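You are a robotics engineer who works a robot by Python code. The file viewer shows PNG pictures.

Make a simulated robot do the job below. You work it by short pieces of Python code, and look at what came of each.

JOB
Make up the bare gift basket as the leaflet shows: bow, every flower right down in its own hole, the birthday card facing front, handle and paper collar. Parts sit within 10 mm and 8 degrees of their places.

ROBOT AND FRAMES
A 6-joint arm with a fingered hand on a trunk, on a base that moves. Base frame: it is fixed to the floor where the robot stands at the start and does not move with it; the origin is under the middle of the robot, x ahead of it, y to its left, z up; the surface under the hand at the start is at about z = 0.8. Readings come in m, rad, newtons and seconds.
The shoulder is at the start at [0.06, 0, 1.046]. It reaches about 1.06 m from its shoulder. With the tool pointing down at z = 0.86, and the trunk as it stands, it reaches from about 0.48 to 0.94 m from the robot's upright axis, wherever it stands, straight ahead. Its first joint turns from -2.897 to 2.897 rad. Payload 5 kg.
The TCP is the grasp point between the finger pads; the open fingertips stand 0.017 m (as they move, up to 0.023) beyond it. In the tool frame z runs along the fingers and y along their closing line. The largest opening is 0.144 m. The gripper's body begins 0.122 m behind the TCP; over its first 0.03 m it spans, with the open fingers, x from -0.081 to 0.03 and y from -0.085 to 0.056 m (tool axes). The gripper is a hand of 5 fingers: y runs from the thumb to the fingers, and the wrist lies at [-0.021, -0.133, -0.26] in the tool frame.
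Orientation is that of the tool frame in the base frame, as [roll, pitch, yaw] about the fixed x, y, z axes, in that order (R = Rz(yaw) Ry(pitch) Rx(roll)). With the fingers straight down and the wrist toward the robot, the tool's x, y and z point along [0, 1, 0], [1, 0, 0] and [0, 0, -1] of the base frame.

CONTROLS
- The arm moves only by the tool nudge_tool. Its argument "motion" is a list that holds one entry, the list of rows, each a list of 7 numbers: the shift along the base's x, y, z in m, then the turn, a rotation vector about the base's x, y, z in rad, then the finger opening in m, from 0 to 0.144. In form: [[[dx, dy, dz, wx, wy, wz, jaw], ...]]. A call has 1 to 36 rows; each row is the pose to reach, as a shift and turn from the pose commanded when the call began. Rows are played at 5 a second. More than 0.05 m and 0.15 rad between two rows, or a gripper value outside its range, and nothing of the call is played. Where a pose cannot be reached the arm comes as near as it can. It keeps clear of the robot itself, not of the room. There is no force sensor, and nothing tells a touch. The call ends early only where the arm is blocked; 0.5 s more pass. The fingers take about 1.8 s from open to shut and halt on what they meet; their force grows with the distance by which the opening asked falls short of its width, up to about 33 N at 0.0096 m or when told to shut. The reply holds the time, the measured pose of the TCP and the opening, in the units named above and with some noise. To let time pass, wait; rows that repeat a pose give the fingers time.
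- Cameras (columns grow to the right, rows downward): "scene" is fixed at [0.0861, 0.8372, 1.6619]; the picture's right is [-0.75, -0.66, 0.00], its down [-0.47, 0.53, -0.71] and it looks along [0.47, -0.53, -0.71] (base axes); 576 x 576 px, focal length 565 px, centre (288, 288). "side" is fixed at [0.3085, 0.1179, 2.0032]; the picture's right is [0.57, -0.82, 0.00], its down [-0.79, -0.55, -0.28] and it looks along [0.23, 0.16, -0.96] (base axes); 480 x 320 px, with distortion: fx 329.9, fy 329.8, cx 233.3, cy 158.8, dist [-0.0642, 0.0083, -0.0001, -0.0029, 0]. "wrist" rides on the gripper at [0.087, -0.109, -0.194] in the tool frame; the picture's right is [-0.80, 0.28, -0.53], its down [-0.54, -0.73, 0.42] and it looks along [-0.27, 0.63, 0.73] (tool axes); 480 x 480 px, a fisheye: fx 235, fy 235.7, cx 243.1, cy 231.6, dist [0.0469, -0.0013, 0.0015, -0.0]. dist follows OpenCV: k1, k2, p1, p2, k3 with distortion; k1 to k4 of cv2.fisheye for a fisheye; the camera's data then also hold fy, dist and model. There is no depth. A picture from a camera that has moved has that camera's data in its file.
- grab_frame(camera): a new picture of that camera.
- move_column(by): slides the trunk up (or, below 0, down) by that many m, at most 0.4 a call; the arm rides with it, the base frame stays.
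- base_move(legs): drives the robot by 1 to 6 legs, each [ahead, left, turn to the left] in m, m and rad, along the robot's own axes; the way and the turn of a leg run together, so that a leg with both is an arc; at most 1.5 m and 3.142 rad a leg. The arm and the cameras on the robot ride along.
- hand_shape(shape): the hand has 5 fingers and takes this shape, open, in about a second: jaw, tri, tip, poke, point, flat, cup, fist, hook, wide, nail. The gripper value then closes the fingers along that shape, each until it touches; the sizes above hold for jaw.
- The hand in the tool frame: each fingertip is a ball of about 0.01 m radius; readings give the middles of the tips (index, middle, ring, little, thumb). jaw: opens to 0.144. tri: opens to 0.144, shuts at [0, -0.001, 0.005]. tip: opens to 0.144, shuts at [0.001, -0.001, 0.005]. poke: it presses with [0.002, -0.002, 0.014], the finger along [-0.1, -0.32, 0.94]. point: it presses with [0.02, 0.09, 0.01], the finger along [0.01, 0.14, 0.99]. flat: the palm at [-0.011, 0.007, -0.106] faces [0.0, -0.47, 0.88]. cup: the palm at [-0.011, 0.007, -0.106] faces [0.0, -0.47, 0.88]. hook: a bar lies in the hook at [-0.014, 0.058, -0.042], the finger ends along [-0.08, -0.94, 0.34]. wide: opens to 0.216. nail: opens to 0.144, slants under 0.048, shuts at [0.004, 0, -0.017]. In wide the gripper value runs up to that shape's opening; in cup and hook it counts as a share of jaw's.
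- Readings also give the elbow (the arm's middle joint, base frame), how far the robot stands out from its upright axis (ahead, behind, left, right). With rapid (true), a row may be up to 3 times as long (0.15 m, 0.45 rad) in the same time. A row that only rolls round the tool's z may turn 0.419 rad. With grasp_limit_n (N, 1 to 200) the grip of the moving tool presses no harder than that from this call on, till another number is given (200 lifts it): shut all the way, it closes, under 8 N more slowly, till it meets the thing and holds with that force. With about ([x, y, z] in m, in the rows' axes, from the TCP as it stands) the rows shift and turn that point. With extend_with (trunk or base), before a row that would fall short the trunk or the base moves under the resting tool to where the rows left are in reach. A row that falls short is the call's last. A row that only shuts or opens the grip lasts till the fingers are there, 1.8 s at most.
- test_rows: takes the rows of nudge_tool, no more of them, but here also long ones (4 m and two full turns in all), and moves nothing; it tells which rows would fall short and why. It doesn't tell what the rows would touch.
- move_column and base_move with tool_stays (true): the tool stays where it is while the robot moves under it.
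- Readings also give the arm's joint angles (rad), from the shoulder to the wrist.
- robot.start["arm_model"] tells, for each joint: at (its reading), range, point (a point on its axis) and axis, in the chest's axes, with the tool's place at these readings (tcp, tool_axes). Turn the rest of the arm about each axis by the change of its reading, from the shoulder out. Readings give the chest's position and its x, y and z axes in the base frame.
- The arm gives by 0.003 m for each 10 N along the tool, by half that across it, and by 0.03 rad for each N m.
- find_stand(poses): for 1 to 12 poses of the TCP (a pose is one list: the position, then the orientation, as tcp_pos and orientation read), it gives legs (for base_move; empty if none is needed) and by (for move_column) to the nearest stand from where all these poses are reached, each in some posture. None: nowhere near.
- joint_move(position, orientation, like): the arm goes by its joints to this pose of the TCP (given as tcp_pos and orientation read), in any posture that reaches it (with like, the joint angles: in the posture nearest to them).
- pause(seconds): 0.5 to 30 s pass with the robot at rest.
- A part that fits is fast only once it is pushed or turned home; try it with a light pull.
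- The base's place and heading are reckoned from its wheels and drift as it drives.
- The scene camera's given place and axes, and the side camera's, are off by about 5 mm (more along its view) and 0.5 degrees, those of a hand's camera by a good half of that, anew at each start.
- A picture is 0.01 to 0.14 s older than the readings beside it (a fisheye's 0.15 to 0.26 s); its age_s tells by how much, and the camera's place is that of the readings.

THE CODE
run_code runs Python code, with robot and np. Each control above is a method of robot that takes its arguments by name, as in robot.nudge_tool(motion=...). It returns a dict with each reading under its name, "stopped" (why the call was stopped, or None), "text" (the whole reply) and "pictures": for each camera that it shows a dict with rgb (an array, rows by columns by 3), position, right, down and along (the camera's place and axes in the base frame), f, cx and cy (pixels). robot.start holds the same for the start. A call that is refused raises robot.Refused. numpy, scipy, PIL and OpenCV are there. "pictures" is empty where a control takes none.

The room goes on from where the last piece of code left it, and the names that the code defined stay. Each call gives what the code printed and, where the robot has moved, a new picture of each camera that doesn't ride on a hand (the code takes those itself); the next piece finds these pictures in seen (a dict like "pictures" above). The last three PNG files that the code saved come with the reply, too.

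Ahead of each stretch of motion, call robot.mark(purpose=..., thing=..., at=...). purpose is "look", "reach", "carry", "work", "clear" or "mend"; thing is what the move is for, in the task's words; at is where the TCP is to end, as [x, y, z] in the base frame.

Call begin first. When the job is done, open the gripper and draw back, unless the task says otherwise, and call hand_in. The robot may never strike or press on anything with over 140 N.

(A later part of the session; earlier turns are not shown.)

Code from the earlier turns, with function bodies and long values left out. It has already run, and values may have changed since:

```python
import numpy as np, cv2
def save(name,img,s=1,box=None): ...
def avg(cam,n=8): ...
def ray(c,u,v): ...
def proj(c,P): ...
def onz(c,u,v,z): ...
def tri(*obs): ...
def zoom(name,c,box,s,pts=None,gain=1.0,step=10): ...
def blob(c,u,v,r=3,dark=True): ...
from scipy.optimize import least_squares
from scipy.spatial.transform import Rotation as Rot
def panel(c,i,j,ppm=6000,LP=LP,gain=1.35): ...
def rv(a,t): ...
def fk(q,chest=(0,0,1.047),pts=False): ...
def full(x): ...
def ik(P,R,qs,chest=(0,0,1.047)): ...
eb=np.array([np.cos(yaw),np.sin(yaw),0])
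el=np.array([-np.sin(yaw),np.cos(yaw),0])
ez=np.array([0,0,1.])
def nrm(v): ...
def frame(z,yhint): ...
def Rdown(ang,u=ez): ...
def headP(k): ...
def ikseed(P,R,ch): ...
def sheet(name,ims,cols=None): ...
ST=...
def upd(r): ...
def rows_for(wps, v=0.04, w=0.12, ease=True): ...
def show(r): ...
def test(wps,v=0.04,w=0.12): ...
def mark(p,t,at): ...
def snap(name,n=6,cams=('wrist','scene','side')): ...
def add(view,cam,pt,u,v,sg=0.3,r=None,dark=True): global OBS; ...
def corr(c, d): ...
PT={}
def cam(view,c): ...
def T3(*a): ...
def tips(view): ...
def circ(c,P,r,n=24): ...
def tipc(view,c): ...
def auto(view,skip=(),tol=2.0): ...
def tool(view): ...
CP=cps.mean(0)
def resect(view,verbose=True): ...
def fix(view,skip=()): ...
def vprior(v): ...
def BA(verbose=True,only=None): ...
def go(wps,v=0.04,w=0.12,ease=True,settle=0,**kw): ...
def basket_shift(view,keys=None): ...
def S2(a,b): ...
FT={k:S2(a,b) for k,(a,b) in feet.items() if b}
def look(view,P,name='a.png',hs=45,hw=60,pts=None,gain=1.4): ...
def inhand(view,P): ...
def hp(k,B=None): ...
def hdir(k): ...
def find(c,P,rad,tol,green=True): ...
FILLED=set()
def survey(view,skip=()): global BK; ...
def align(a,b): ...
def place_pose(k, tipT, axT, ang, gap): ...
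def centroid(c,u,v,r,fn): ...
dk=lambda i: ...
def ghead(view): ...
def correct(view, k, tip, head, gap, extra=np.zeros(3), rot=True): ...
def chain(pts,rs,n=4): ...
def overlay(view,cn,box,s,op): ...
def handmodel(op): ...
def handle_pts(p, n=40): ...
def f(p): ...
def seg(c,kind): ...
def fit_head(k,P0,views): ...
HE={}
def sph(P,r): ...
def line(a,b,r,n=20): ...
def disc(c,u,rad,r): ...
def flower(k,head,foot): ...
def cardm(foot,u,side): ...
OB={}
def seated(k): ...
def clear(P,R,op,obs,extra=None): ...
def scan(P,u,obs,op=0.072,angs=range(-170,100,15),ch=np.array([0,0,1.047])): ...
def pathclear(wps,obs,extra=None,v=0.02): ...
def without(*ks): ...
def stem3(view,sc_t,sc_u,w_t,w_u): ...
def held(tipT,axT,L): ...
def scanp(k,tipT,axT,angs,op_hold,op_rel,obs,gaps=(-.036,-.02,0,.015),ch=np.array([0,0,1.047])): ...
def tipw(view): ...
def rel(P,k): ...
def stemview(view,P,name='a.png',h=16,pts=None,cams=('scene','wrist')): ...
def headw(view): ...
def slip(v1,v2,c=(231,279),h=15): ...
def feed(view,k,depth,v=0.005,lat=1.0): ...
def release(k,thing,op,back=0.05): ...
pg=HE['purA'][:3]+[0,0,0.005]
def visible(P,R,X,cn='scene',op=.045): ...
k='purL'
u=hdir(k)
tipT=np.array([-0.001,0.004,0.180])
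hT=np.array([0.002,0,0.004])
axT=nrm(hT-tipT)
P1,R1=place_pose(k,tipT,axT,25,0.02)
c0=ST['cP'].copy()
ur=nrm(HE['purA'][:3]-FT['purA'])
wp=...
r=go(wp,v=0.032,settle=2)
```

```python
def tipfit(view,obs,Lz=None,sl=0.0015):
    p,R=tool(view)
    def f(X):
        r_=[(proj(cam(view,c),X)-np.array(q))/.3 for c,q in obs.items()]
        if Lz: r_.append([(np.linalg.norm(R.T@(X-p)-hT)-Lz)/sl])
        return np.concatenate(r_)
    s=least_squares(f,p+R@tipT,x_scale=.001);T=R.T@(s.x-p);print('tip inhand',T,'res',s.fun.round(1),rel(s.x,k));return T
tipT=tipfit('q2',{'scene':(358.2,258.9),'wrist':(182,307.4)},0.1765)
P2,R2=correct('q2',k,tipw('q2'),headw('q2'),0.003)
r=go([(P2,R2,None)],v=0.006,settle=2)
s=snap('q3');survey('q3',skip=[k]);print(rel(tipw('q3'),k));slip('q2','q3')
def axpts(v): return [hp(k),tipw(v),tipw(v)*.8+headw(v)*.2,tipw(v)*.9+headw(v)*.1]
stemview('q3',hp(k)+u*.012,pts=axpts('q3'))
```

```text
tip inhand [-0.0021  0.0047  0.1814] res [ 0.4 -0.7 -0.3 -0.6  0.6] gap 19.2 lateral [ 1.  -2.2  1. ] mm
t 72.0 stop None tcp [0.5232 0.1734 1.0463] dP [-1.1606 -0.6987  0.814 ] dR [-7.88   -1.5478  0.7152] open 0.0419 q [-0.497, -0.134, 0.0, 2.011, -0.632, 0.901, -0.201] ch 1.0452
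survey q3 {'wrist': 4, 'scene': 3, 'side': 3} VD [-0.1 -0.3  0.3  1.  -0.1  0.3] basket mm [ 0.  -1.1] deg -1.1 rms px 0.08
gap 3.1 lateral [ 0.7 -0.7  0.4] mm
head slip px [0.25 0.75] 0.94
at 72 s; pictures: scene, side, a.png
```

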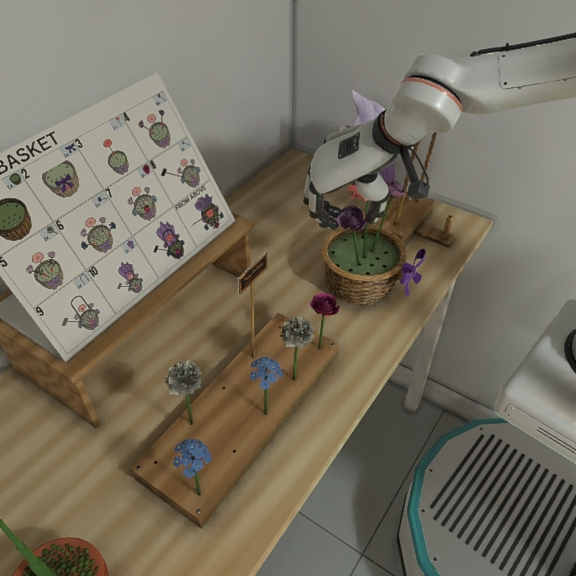

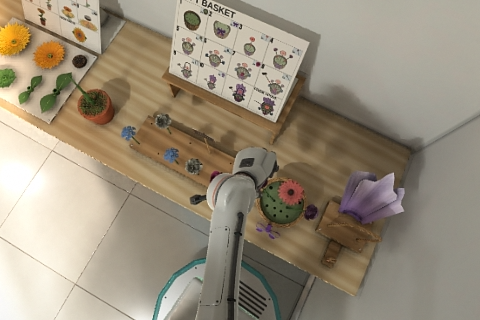

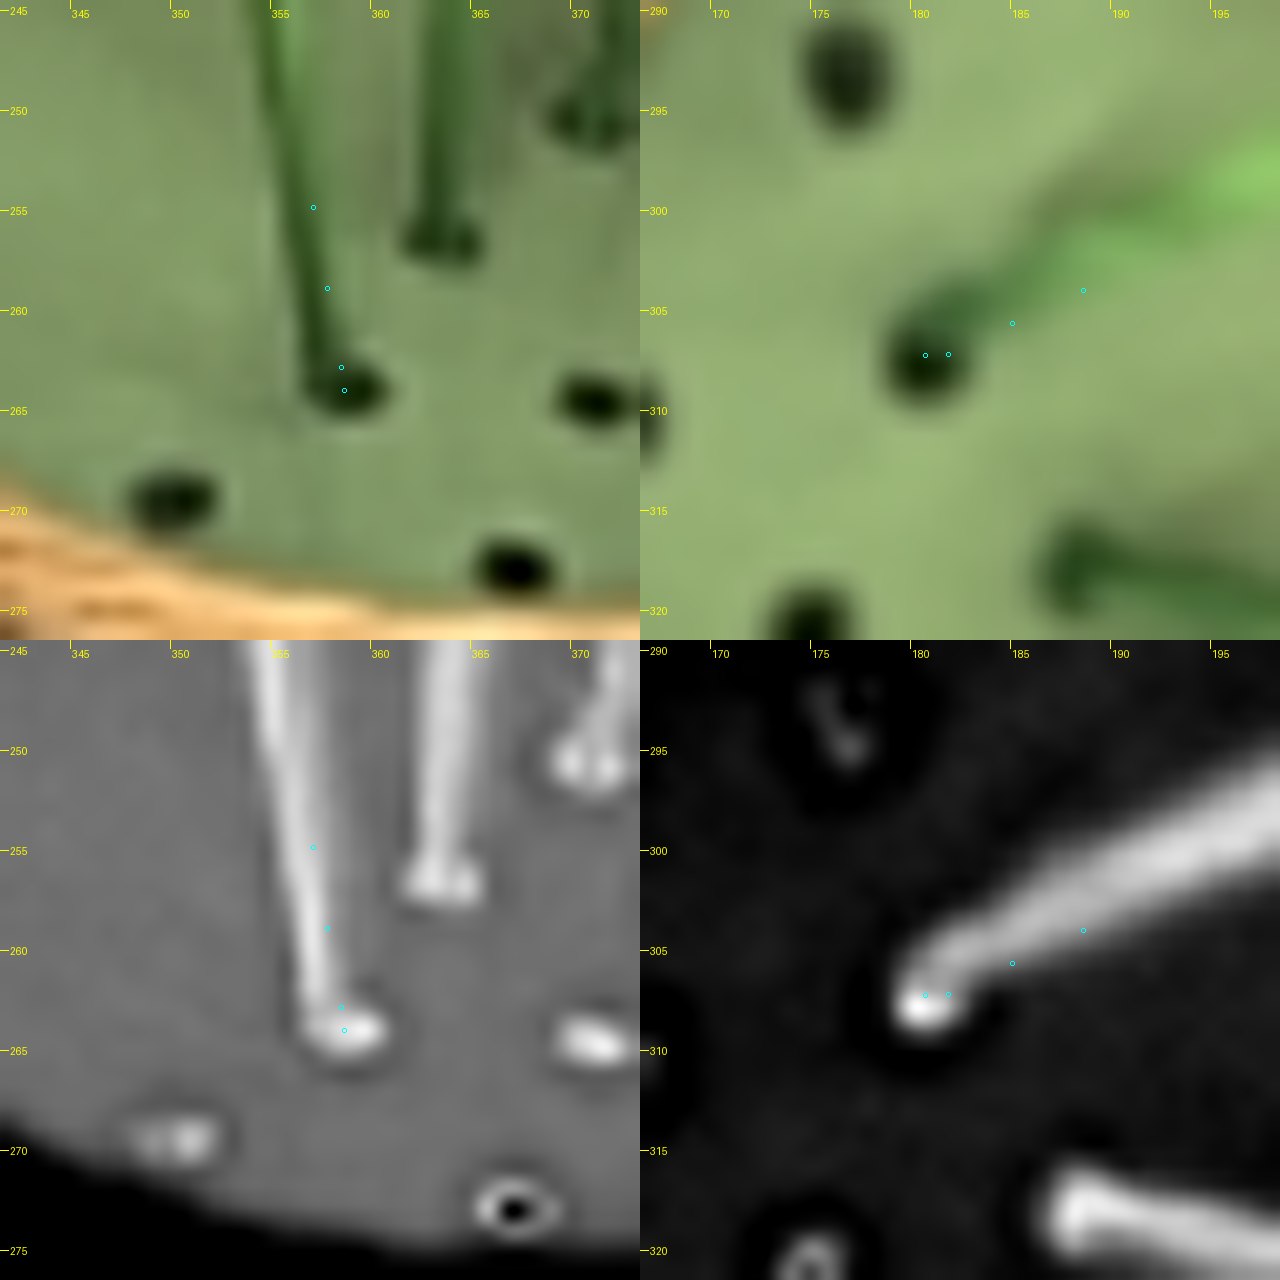

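```python
tipT=tipfit('q3',{'scene':(357.5,263.2),'wrist':(181.3,305.7)},0.1765)
d=tipw('q3')-hp(k);g=d@u;l=d-g*u;c0=ST['cP'].copy()
mark('work','purple flower',c0-l-u*.041)
r=go([(c0-l*0.9,None,None),(c0-l*0.9-u*(g+0.014),None,None)],v=0.003,ease=False,settle=2)
s=snap('q4');survey('q4',skip=[k]);print(rel(tipw('q4'),k));slip('q3','q4')
stemview('q4',hp(k)+u*.012,pts=axpts('q4'))
```

```text
tip inhand [-0.      0.0063  0.1799] res [ 0.4  0.8  0.7 -0.1 -0.3] gap 4.6 lateral [ 1.   1.7 -0.6] mm
t 73.9 stop None tcp [0.5246 0.1653 1.0311] dP [-0.3749 -0.2611  2.1747] dR [-7.88   -1.5478  0.7152] open 0.0417 q [-0.476, -0.133, 0.0, 2.051, -0.62, 0.848, -0.188] ch 1.0452
survey q4 {'wrist': 5, 'scene': 4, 'side': 3} VD [-0.  -0.   0.1  0.3  0.2 -0.1] basket mm [-0.  -0.9] deg -1.0 rms px 0.08
gap -14.7 lateral [ 0.3 -0.6  0.3] mm
head slip px [ 0.   -0.25] 0.96
at 74 s; pictures: scene, side, a.png
```

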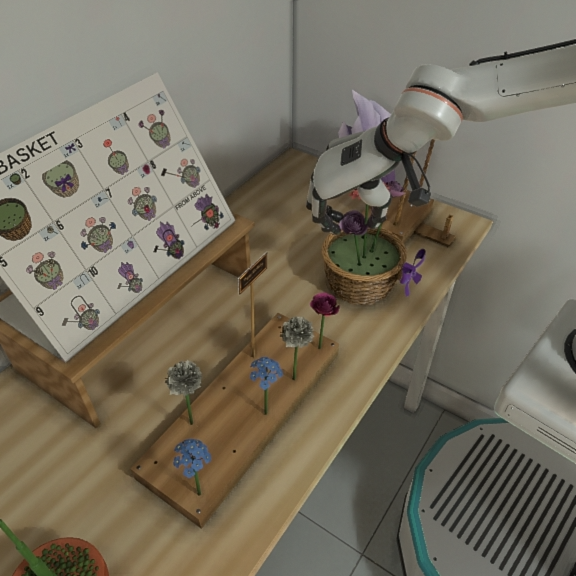

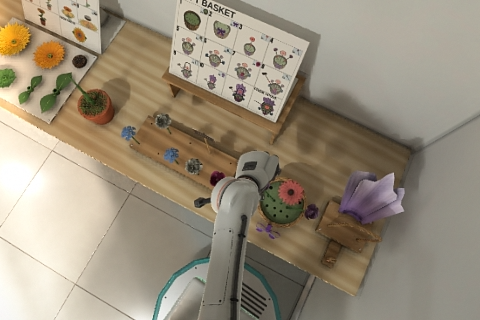

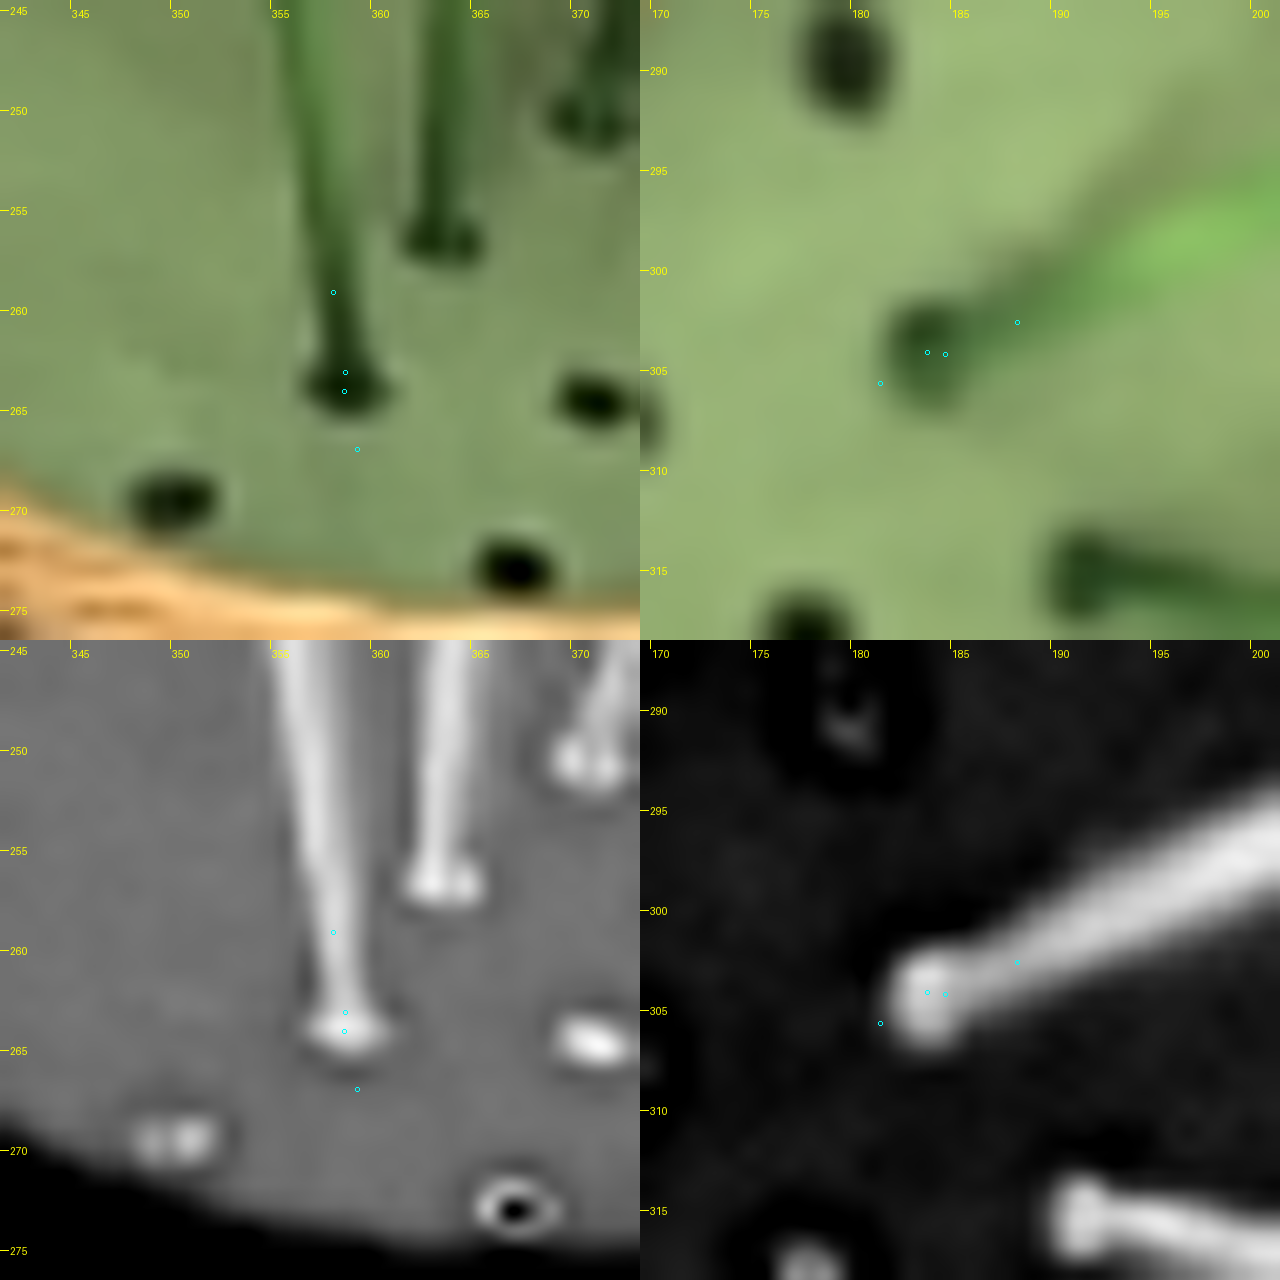

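```python
r=feed('q4',k,0.040,lat=0);print(r['fingertips'])
s=snap('q5');survey('q5',skip=[k]);print(rel(tipw('q5'),k));slip('q4','q5')
look('q5',hp(k)+u*.07,hs=60,hw=52,pts=[hp(k),tipw('q5'),headw('q5')])
FILLED.add(k)
def droop(k,L,deg=2.8):
    u=hdir(k);return hp(k)+rv(np.cross(ez,u),np.radians(deg))@u*L
OB['purL']=flower('purL',droop('purL',.139),hp('purL'));OB['purR']=flower('purR',droop('purR',.139),hp('purR'))
C=cam('q1','side');print('purR predicted in side',proj(C,droop('purR',.139)),proj(C,droop('purR',.139,0)),centroid(C,311,212,9,lambda i:(i[...,2]>i[...,1]+2)*1.))
```

```text
t 75.9 stop None tcp [0.5268 0.1561 1.0087] dP [-0.2992  0.1351  3.1167] dR [-1.2228  2.8803  3.7275] open 0.0417 q [-0.452, -0.119, 0.0, 2.091, -0.599, 0.78, -0.175] ch 1.0452
[[0.0131, 0.031, 0.005], [-0.0128, 0.0278, 0.005], [-0.0354, -0.0056, -0.093], [-0.052, -0.0078, -0.1003], [0.0, -0.0334, 0.0038]]
survey q5 {'wrist': 4, 'scene': 3, 'side': 3} VD [ 0.2  0.2  0.1 -0.3  0.5 -0.3] basket mm [ 0.1 -1.1] deg -1.2 rms px 0.07
gap -36.7 lateral [ 0.1  1.8 -0.7] mm
head slip px [0.25 0.  ] 0.96
purR predicted in side [309.7471 212.6726] [308.2237 211.374 ] (np.float64(310.8984375), np.float64(211.96875))
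at 76 s; pictures: scene, side, a.png
```

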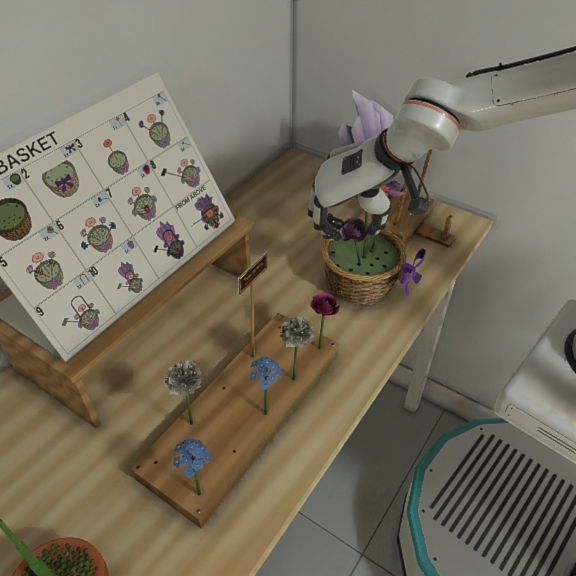

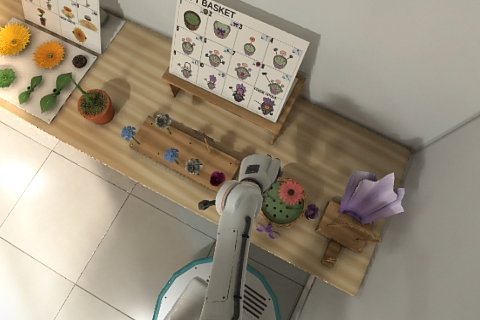

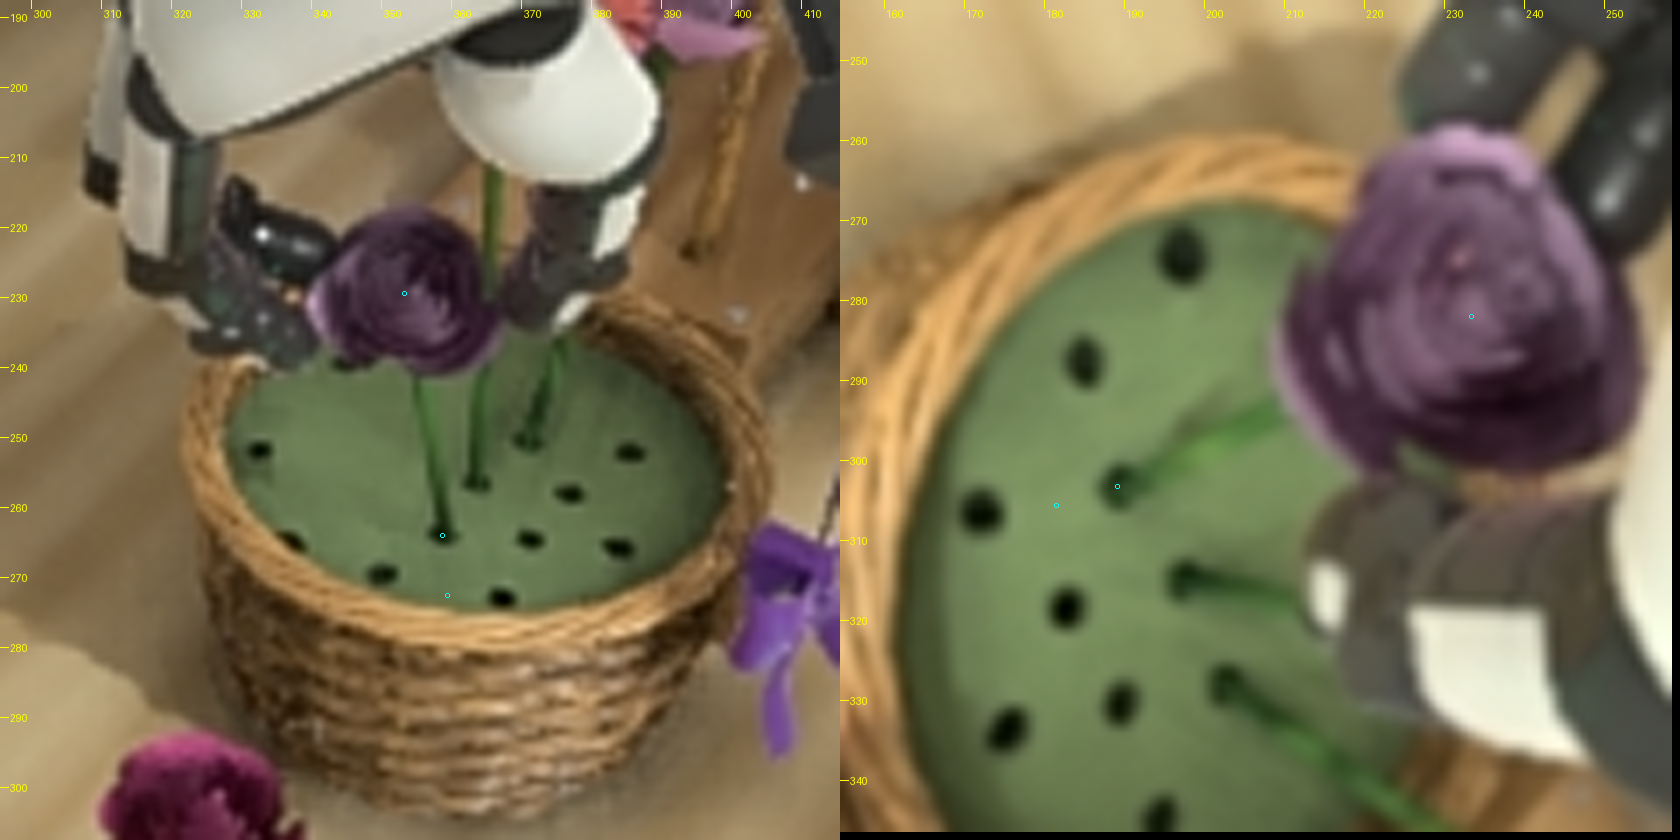

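```python
def Rgrip(u,ang,by,bx=0):
    # hand tilted against the stem: by about its closing line, bx about its x axis
    return Rdown(ang,u)@rv([0,1,0],np.radians(by))@rv([1,0,0],np.radians(bx))
hT0=np.array([0.001,0,0.004])
def best(head,u,obs,by,bx,angs,op,ds=(0,.018,.036,.055),back=(.02,.04)):
    o=[]
    for a in angs:
        R=Rgrip(u,a,by,bx);P=head-R@hT0
        c=min([clear(P+u*d,R,op-.015,obs) for d in ds]+[clear(P-R[:,2]*d,R,op,obs) for d in (0,)+back])
        o.append((c[0],a,c[1],P,R))
    o.sort(key=lambda x:-x[0]);res=[]
    for c,a,w,P,R in o[:5]:
        e=max(ikseed(P+u*d,R,np.array([0,0,1.047]))[1] for d in(0,.055));res.append('%d:%d%s%s'%(a,c*1000,w,'' if e<1e-3 else ' X%d'%(e*1000)))
    return ' | '.join(res)
near=lambda ob:{k:v for k,v in ob.items() if not k.startswith('r') or k in('rim',)}
for first,second in(('carR','carL'),('carL','carR')):
    ob=near(OB);ob.pop('leaf');ob[first]=flower(first,droop(first,.124),hp(first));print('second',second)
    for by,bx in[(0,0),(-25,0),(25,0),(-45,0),(45,0),(0,20),(0,-20),(-35,20),(35,20),(-35,-20),(35,-20)]:
        print(by,bx,best(hp(second)+hdir(second)*.124,hdir(second),ob,by,bx,range(-180,180,12),.068))
```

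```text
second carL
0 0 120:9carR | -180:6gerb | -168:2purL | 132:1gerb | 108:1carR
-25 0 132:7gerb | 120:6carR X11 | -168:3gerb | 144:0gerb | -156:-2purL
25 0 -180:4purL X14 | 168:3gerb | -132:-2purL X2 | 156:-2gerb | 120:-4purL
-45 0 132:5carR | 144:3gerb | 120:0carR | 60:-2carR X101 | 156:-2gerb
45 0 168:3purL | 156:0gerb | -132:0purL X14 | -120:-3carR | -180:-4purL
0 20 -180:17gerb X11 | 120:15carR | 132:13gerb | -168:11purL X14 | 168:11gerb
0 -20 36:6purL X56 | 12:5purL X100 | -60:5carR | 120:4carR X15 | -48:4gerb
-35 20 144:16gerb | 132:13carR X4 | -156:9gerb | 156:8gerb | 120:7carR X23
35 20 156:11gerb | 168:10purL | -180:5purL | 144:5gerb | -168:2purL
-35 -20 -24:4gerb | 132:3gerb | 36:3carR X124 | -84:3gerb | -36:2gerb
35 -20 -108:5carR | -96:0carR | -48:0carR X71 | -180:-1purL | 24:-4gerb X23
second carR
0 0 168:6purR | -132:5gerb | -120:5carL | -180:-1gerb | -108:-2carL
-25 0 -180:5gerb | -120:3gerb | 48:0gerb X51 | 168:0purR | -108:-1carL
25 0 -132:11carL | -144:3gerb | -120:2carL | 168:-3gerb | 156:-3carL X7
-45 0 -168:1gerb | 120:-1carL | 132:-3purR | 48:-3carL X113 | 36:-3gerb X105
45 0 -144:7gerb X14 | -132:4carL X10 | -60:0purR X139 | -156:-3carL X18 | -120:-3carL X8
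0 20 -132:15gerb | 168:14purR | -120:13carL | -180:10gerb | -144:9gerb
0 -20 60:5carL | -36:5purR X76 | -12:4purR X113 | 96:4carL | -48:3carL X46
-35 20 -168:12gerb | -180:8purR | -108:7gerb | -156:6gerb | -96:5carL
35 20 -144:16carL X15 | -156:10gerb X7 | -132:10carL X14 | -120:4carL X43 | -168:3gerb
-35 -20 36:7carL X103 | 24:3gerb X130 | 108:2purR | 96:1carL | -36:0gerb
35 -20 -132:7gerb | -36:3purR X153 | -48:-1carL X130 | -120:-1carL | 12:-2purR X10
at 76 s; pictures: none, as the robot has not moved
```

```python
def table(head,u,obs,by,bx,angs,op,ds=(0,.018,.036,.055),back=(.02,.04,.06)):
    o=[]
    for a in angs:
        R=Rgrip(u,a,by,bx);P=head-R@hT0
        c=min([clear(P+u*d,R,op-.015,obs) for d in ds]+[clear(P-R[:,2]*d,R,op,obs) for d in (0,)+back])
        if c[0]<0.003: continue
        qs=[ikseed(P+u*d,R,np.array([0,0,1.047])) for d in(0,.055)];e=max(x[1] for x in qs)
        o.append('%d:%d%s%s q7=%.1f'%(a,c[0]*1000,c[1],'' if e<1e-3 else ' X%d'%(e*1000),qs[0][0][6]))
    print('   ',by,bx,' | '.join(o))
ob=near(OB);ob.pop('leaf');print('first carL')
for bx in(0,15): table(hp('carL')+hdir('carL')*.124,hdir('carL'),ob,0,bx,range(-180,180,15),.068)
ob['carL']=flower('carL',droop('carL',.124,3.5),hp('carL'));print('second carR')
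for by,bx in((0,0),(0,10),(0,18),(12,12)): table(hp('carR')+hdir('carR')*.124,hdir('carR'),ob,by,bx,range(-145,-105,5),.068)
print('carB');ob={k:v for k,v in OB.items() if k.startswith('r') and k not in('rcarB','rim')}
for by,bx in((0,0),(0,15),(12,12)): table(HE['carB'][:3],ez,ob,by,bx,range(-180,180,10),.068,ds=(0,.03))
print('carA');ob={k:v for k,v in OB.items() if k.startswith('r') and k not in('rcarA','rim') or k=='leaf'}
for by,bx in((0,0),(0,15)): table(HE['carA'][:3],ez,ob,by,bx,range(-150,130,20),.068,ds=(0,.03))
```

```text
first carL
    0 0 -180:6gerb q7=3.0 | -105:15purL q7=2.3 | -90:27purL q7=2.2 | -75:16gerb q7=2.1 | 90:13purL q7=-2.4 | 105:18purL q7=-2.5 | 120:10gerb q7=-2.7
    0 15 -180:13gerb X20 q7=-3.0 | -165:7purL q7=3.0 | -150:3purL q7=2.8 | -135:4purL q7=2.6 | -120:10purL q7=2.5 | -105:19purL q7=2.3 | -90:29purL q7=2.1 | -75:15gerb q7=2.0 | 90:3purL q7=-1.8 | 105:10purL q7=-2.1 | 120:17gerb q7=-2.3 | 135:8gerb q7=-2.5 | 150:4gerb q7=-2.7 | 165:6gerb q7=-2.9
second carR
    0 0 -135:3gerb q7=2.2 | -130:7gerb q7=2.1 | -125:10carL q7=2.1 | -120:6carL q7=2.1 | -115:3carL q7=2.1
    0 10 -140:3gerb q7=2.2 | -135:7gerb q7=2.1 | -130:11gerb q7=2.1 | -125:13carL q7=2.0 | -120:9carL q7=2.0 | -115:6carL q7=2.0 | -110:4carL q7=1.9
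    0 18 -145:8gerb q7=2.1 | -140:10gerb q7=2.1 | -135:12gerb q7=2.0 | -130:15gerb q7=2.0 | -125:16carL q7=1.9 | -120:13carL q7=1.9 | -115:10carL q7=1.8 | -110:8carL q7=1.7
    12 12 -145:5gerb q7=2.6 | -140:9gerb q7=2.5 | -135:13gerb q7=2.5 | -130:15carL q7=2.4 | -125:12carL q7=2.4 | -120:8carL q7=2.4 | -115:6carL q7=2.3 | -110:3carL q7=2.3
carB
    0 0 -180:7rcard q7=2.7 | -170:7rcard X5 q7=2.5 | -160:10rcard X12 q7=2.3 | -150:14rcard X15 q7=2.1 | -140:19rcard X15 q7=1.9 | -130:13rred X10 q7=1.8 | -120:5rred X2 q7=1.8 | -50:8rred q7=1.5 | -40:11rcard q7=1.5 | -30:6rcard q7=1.4 | -20:3rcard q7=1.3 | 120:3rbluB q7=-2.4 | 130:11rbluB q7=-2.6 | 140:19rbluB q7=-2.7 | 150:14rcard q7=-2.9 | 160:10rcard X18 q7=-3.0 | 170:8rcard q7=3.0
    0 15 -180:20rcard X12 q7=3.0 | -170:22rcard q7=2.9 | -160:25rcard q7=2.7 | -150:27rred q7=2.6 | -140:18rred q7=2.4 | -130:8rred q7=2.3 | -50:3rred q7=1.3 | 130:5rbluB q7=-2.3 | 140:14rbluB q7=-2.5 | 150:18rbluB q7=-2.7 | 160:21rbluB q7=-2.9 | 170:21rcard X17 q7=-3.0
    12 12 -180:19rcard X2 q7=3.0 | -170:24rcard q7=2.9 | -160:27rcard q7=2.7 | -150:26rred q7=2.6 | -140:18rred q7=2.5 | -130:9rred q7=2.4 | -50:3rred q7=1.7 | -40:4rred q7=1.5 | 130:5rbluB q7=-2.4 | 140:6rbluB q7=-2.6 | 150:6rbluB q7=-2.7 | 160:8rbluB X4 q7=-2.9 | 170:14rbluB X15 q7=-3.0
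carA
    0 0 -150:29rbluB X109 q7=2.1 | -130:26rbluB X106 q7=1.7 | -110:30rbluB X90 q7=1.4 | -90:44rbluB X63 q7=1.0 | -70:42rbluB X33 q7=0.9 | -50:35rbluA q7=1.1 | -30:37rcard q7=1.1 | -10:50rbluA q7=1.0 | 10:45rbluB q7=0.7 | 30:34rbluB q7=0.2 | 50:33rbluB q7=-0.5 | 70:43rbluB q7=-1.1 | 90:48rbluA q7=-1.6 | 110:35rbluA q7=2.2
    0 15 -150:18rbluB X55 q7=2.2 | -130:13rbluB X50 q7=1.8 | -110:20rbluB X41 q7=1.5 | -90:25rcard X28 q7=1.2 | -70:26rcard X13 q7=1.0 | -50:14rcard q7=1.1 | -30:35rcard q7=0.9 | -10:55leaf q7=0.6 | 10:50leaf q7=0.3 | 30:46rbluB q7=-0.1 | 50:45rbluB q7=-0.5 | 70:52rbluB q7=-1.0 | 90:45rbluA q7=-1.4 | 110:26rbluA X9 q7=-1.8
at 76 s; pictures: none, as the robot has not moved
```

```python
def losc(o,X,S):
    d=o-X;L=np.linalg.norm(d);d=d/L;w=S[:,:3]-X;t=np.clip(w@d,0.012,L);return (np.linalg.norm(w-t[:,None]*d,axis=1)-S[:,3]).min()
def vis(P,R,X,obs,head=None,hr=.027):
    S=np.vstack([v for k_,v in obs.items() if k_!='rim']+([sph(head,hr)] if head is not None else []));H=handmodel(.05)[:-8];H=np.c_[P+H[:,:3]@R.T,H[:,3]]
    return 'wrist %.0f/%.0f scene %.0f/%.0f side %.0f/%.0f'%(losc(P+R@CP,X,S)*1000,losc(P+R@CP,X,H)*1000,losc(cam('0','scene')['position'],X,S)*1000,visible(P,R,X)*1000,losc(cam('0','side')['position'],X,S)*1000,visible(P,R,X,'side')*1000)
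ob=near(OB)
for k_,a,bx in(('carL',-90,0),('carL',-80,0),('carL',-100,0),('carL',100,0),('carR',-127,15)):
    if k_=='carR': ob['carL']=flower('carL',droop('carL',.124,3.5),hp('carL'))
    u_=hdir(k_)
    for g in(.02,0.003):
        R=Rgrip(u_,a,0,bx);H_=hp(k_)+u_*(g+.162);print(k_,a,g,vis(H_-R@hT0,R,hp(k_)+u_*g,ob,H_))
```

```text
carL -90 0.02 wrist 15/30 scene 31/45 side 14/13
carL -90 0.003 wrist 10/30 scene 24/44 side 13/13
carL -80 0.02 wrist 20/30 scene 31/46 side 14/7
carL -80 0.003 wrist 16/30 scene 24/45 side 13/7
carL -100 0.02 wrist 12/30 scene 31/46 side 14/19
carL -100 0.003 wrist 6/30 scene 24/44 side 13/18
carL 100 0.02 wrist 32/30 scene 31/38 side 14/-18
carL 100 0.003 wrist 31/30 scene 24/36 side 13/-19
carR -127 0.02 wrist 15/29 scene -1/115 side 25/10
carR -127 0.003 wrist 15/29 scene -2/113 side 24/10
at 76 s; pictures: none, as the robot has not moved
```

```python
def letgo(thing,op,u,back=0.045):
    lag=float(np.clip((ST['P']-ST['cP'])@u,0,.008))
    mark('clear',thing,ST['cP']+u*back)
    r=go([(None,None,op)])
    if r['opening']<op-0.008: print('not open yet')
    return ST['cP']+u*lag
c0=letgo('purple flower',0.070,u)
pg=HE['carA'][:3]+[0,0,0.004]
wp=[(c0+u*0.055,None,None),(np.array([0.525,0.30,1.115]),Rdown(10),0.076),(np.array([0.53,0.47,1.115]),Rdown(-20),0.078),(pg+[0,0,0.06],Rdown(-30),0.078),(pg,None,0.076)]
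pathclear(wp,without('purL','rcarA'))
mark('reach','carnation',pg)
r=go(wp,v=0.035)
r=go([(None,None,0.0)],grasp_limit_n=10);print(r['fingertips'])
s=snap('c1');survey('c1')
look('c1',pg-[0,0,.04],hs=60,hw=60)
```

```text
t 77.6 stop None tcp [0.5262 0.1565 1.007 ] dP [-0.8992  0.5351  1.4167] dR [0.4409 3.9902 3.7306] open 0.0695 q [-0.449, -0.119, 0.0, 2.096, -0.597, 0.771, -0.173] ch 1.0452
min clearance 0.0322 rcard at 23 / 29 [0.5336 0.5336 1.0543]
t 81.5 stop None tcp [0.5346 0.5608 0.9686] dP [-0.5203 -0.8915  1.1952] dR [-0.0593  5.0089 -1.8658] open 0.0771 q [-1.044, 0.77, 0.0, 1.0, -1.131, 1.593, 1.119] ch 1.0459
t 83.4 stop None tcp [0.5347 0.5608 0.9685] dP [-0.4203 -0.8915  1.0952] dR [ 0.0868  2.7775 -2.8626] open 0.0359 q [-1.044, 0.77, 0.0, 1.0, -1.129, 1.593, 1.119] ch 1.0459
[[0.0122, 0.027, 0.0063], [-0.0129, 0.0276, 0.0063], [-0.0353, -0.0103, -0.0788], [-0.0515, -0.0119, -0.0882], [-0.0002, -0.0327, 0.0052]]
survey c1 {'wrist': 0, 'scene': 0, 'side': 5} VD [0. 0. 0. 0. 0. 0.] basket mm [ 0.2 -1. ] deg -1.2 rms px 0.05
at 83 s; pictures: scene, side, a.png
```

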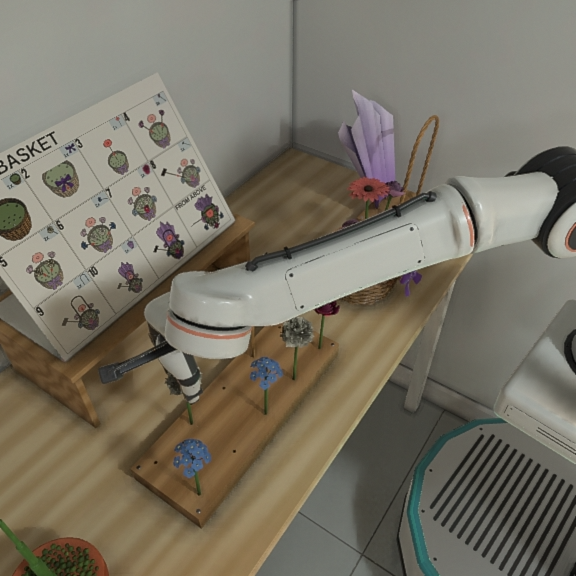

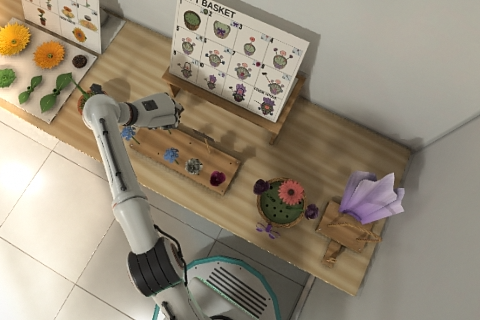

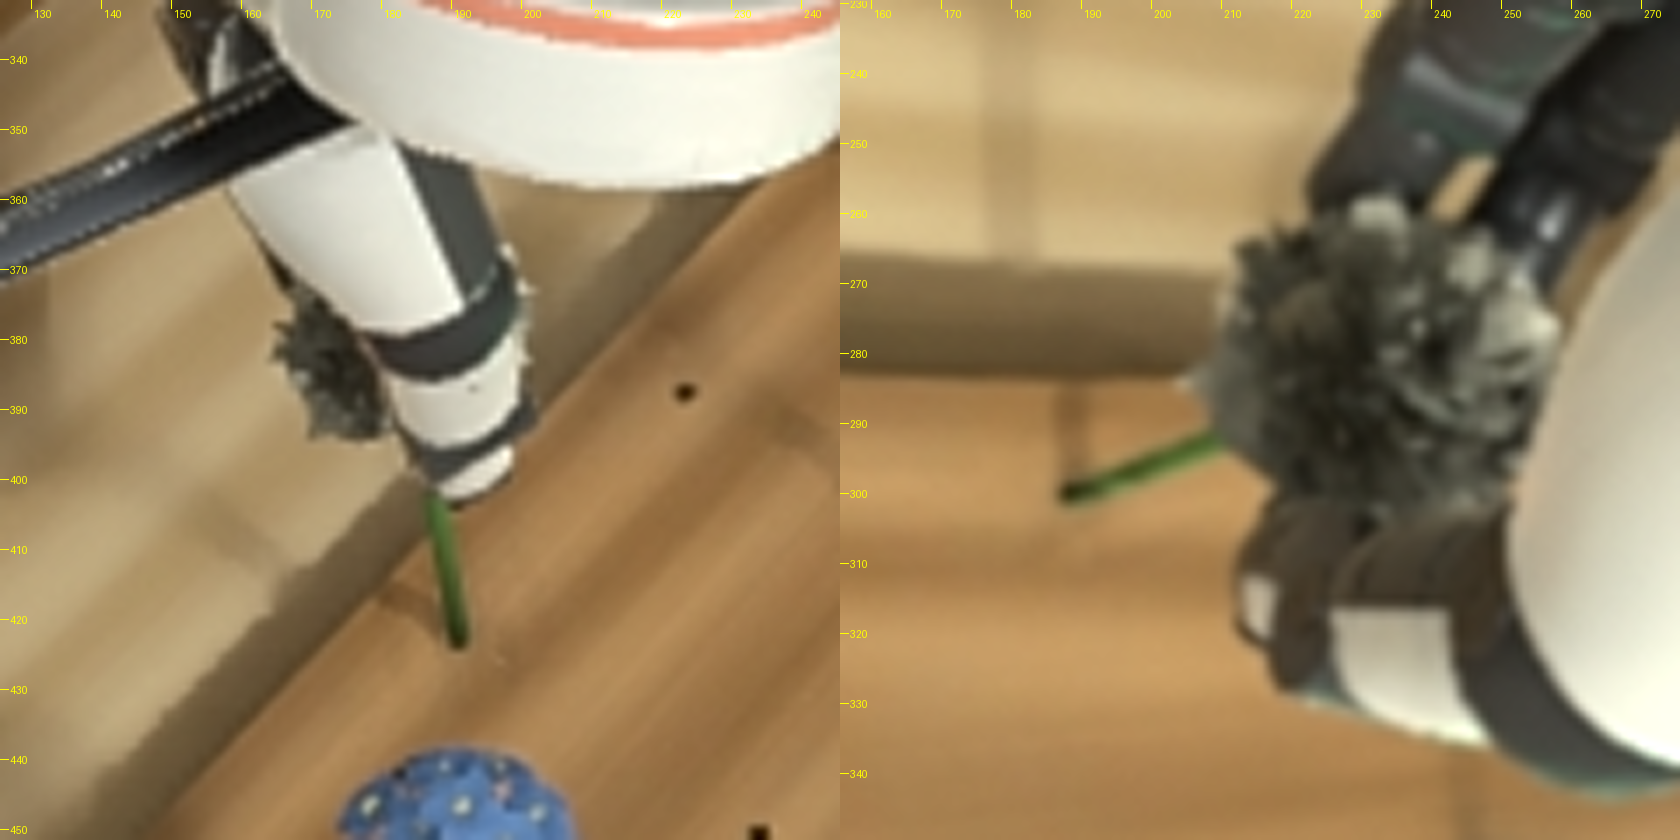

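```python
OB.pop('rcarA');k='carL';u=hdir(k);hT=np.array([0.001,0,0.004])
def guess_tip(view,src):
    f_=inhand(view,FT[src]);return f_+nrm(f_-hT)*0.030
tipT=guess_tip('c1','carA');axT=nrm(hT-tipT);print(tipT,proj(cam('c1','wrist'),FT['carA']))
P1,R1=place_pose(k,tipT,axT,-85,0.02)
c0=ST['cP'].copy();ur=nrm(HE['carA'][:3]-FT['carA'])
def slerp(A,B,t): return Rot.from_rotvec(Rot.from_matrix(B@A.T).as_rotvec()*t).as_matrix()@A
R0=ST['cR'].copy()
wp=[(c0+ur*0.062,None,None),(np.array([0.515,0.50,1.11]),None,None),(np.array([0.505,0.38,1.14]),Rdown(-45),None),(np.array([0.49,0.26,1.14]),Rdown(-65),None),(P1+u*0.05,R1,None),(P1,None,None)]
pathclear(wp,without('rim'),held(tipT,axT,.14));pathclear(wp[:-1],OB,held(tipT,axT,.14));test(wp);
```

```text
[0.0085 0.0045 0.1671] [185.8926 300.4669]
min clearance 0.0039 rred at 18 / 32 [0.4944 0.2956 1.14  ]
min clearance 0.0039 rred at 18 / 29 [0.4937 0.2897 1.14  ]
17 every row is in reach
fingertips at the last pose, as now bent (base frame): [[0.463, 0.092, 1.05], [0.44, 0.085, 1.043], [0.384, 0.127, 1.108], [0.365, 0.126, 1.11], [0.441, 0.147, 1.036]]
at 83 s; pictures: scene, side
```

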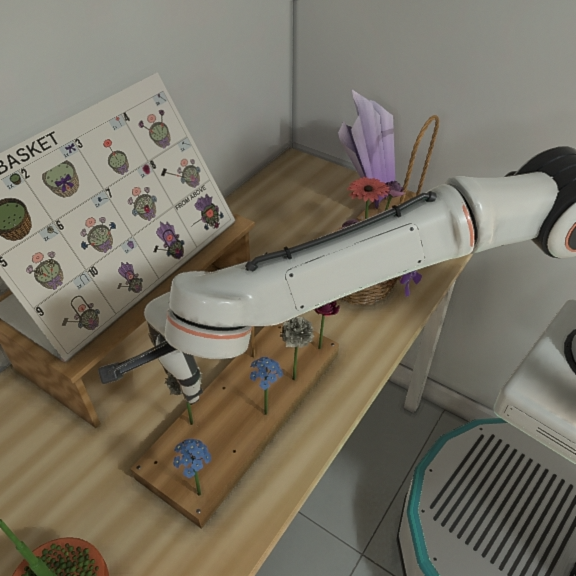

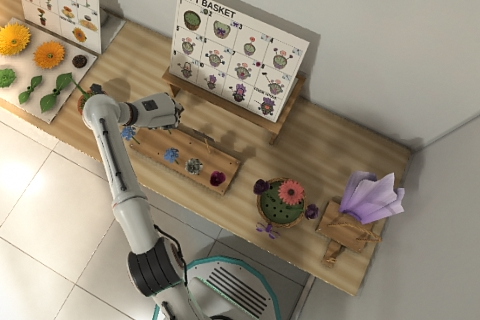

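```python
wp=[(c0+ur*0.062,None,None),(np.array([0.517,0.50,1.12]),None,None),(np.array([0.508,0.38,1.17]),Rdown(-45),None),(np.array([0.485,0.25,1.175]),Rdown(-65),None),(P1+u*0.055,R1,None),(P1,None,None)]
pathclear(wp,without('rim'),held(tipT,axT,.14))
mark('carry','carnation',P1-u*.058)
r=go(wp,v=0.032,settle=2);print(r['fingertips'])
s=snap('c2');survey('c2',skip=[k]);print(rel(tipw('c2'),k));slip('c1','c2')
stemview('c2',hp(k)+u*.02,pts=[hp(k),tipw('c2')])
look('c2',hp(k)+u*.09,'b.png',hs=60,hw=52,pts=[hp(k),tipw('c2'),headw('c2')])
```

```text
min clearance 0.0118 purL at 25 / 33 [0.4545 0.1869 1.1357]
t 89.5 stop None tcp [0.4457 0.1151 1.0467] dP [ 0.3222 -0.8225  0.3942] dR [ 0.7591 -0.565   3.8127] open 0.0246 q [-0.82, -0.152, 0.0, 2.18, -1.414, 1.824, 1.946] ch 1.0453
[[0.0122, 0.0211, 0.0053], [-0.0133, 0.0189, 0.0044], [-0.034, -0.007, -0.0904], [-0.0524, -0.0075, -0.0982], [-0.0003, -0.023, 0.0029]]
survey c2 {'wrist': 4, 'scene': 2, 'side': 2} VD [-0.1  0.2 -0.1 -0.5 -0.2  0.1] basket mm [ 0.  -0.9] deg -0.9 rms px 0.05
gap 20.5 lateral [-1.1 -0.  -0.5] mm
head slip px [12. 11.] 0.09
at 89 s; pictures: scene, side, a.png, b.png
```

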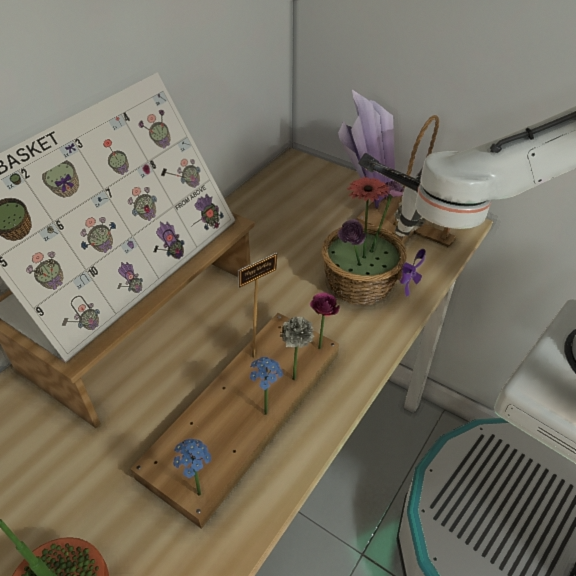

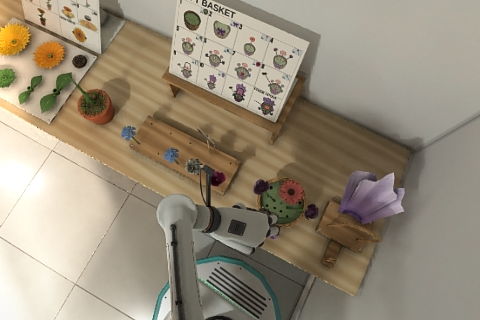

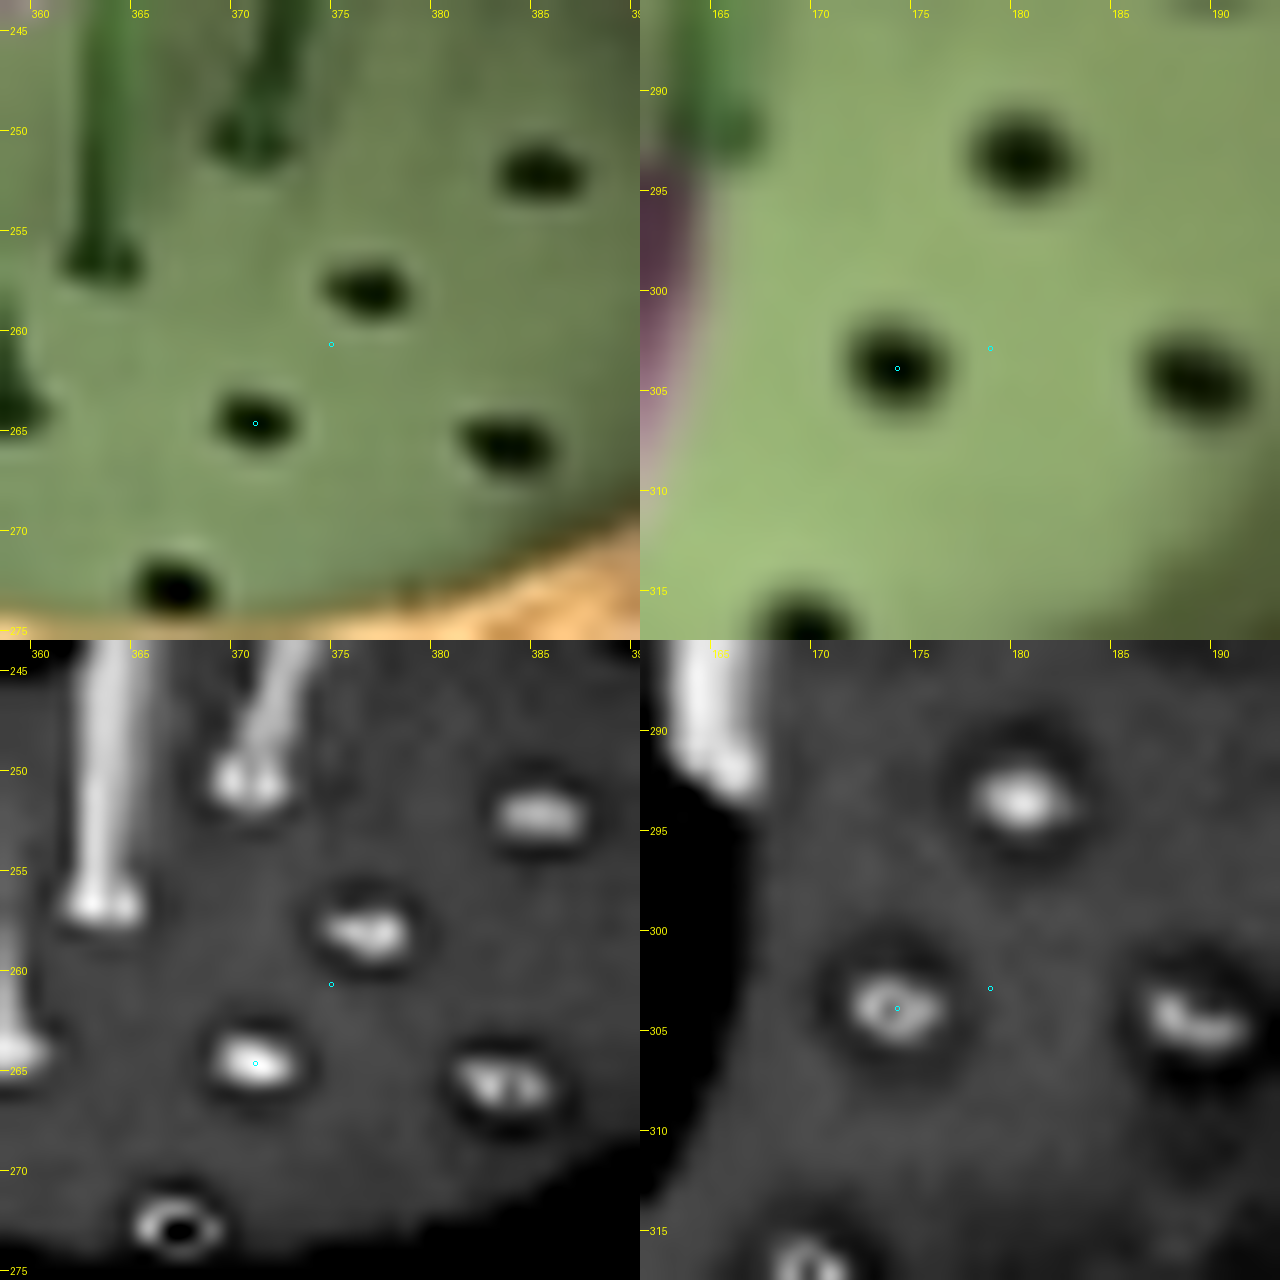

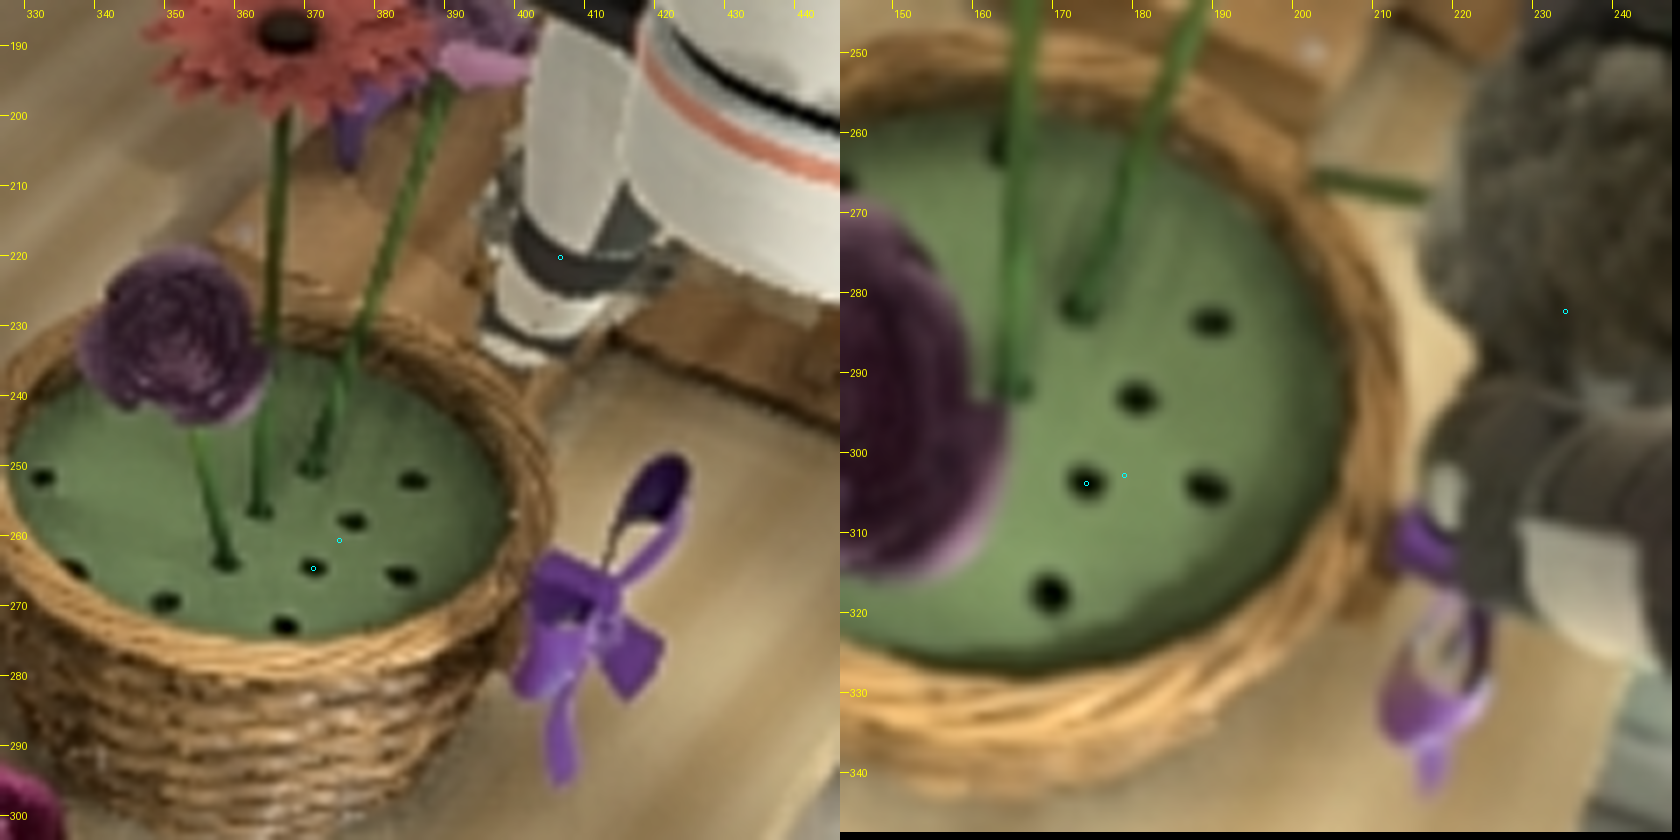

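```python
zoom('a.png',cam('c2','wrist'),(150,200,310,350),8,tipc('c2','wrist'),1.5)
sheet('b.png',[zoom(None,cam('c2','scene'),(370,160,460,260),8,tipc('c2','scene'),1.5),zoom(None,cam('c2','side'),(230,170,330,260),8,tipc('c2','side'),1.3)])
sheet('c.png',[zoom(None,cam('c2','scene'),(220,235,310,375),7,None,1.5),zoom(None,cam('c2','side'),(175,110,245,190),10,None,1.3)])
```

```text
at 89 s; pictures: a.png, b.png, c.png
```

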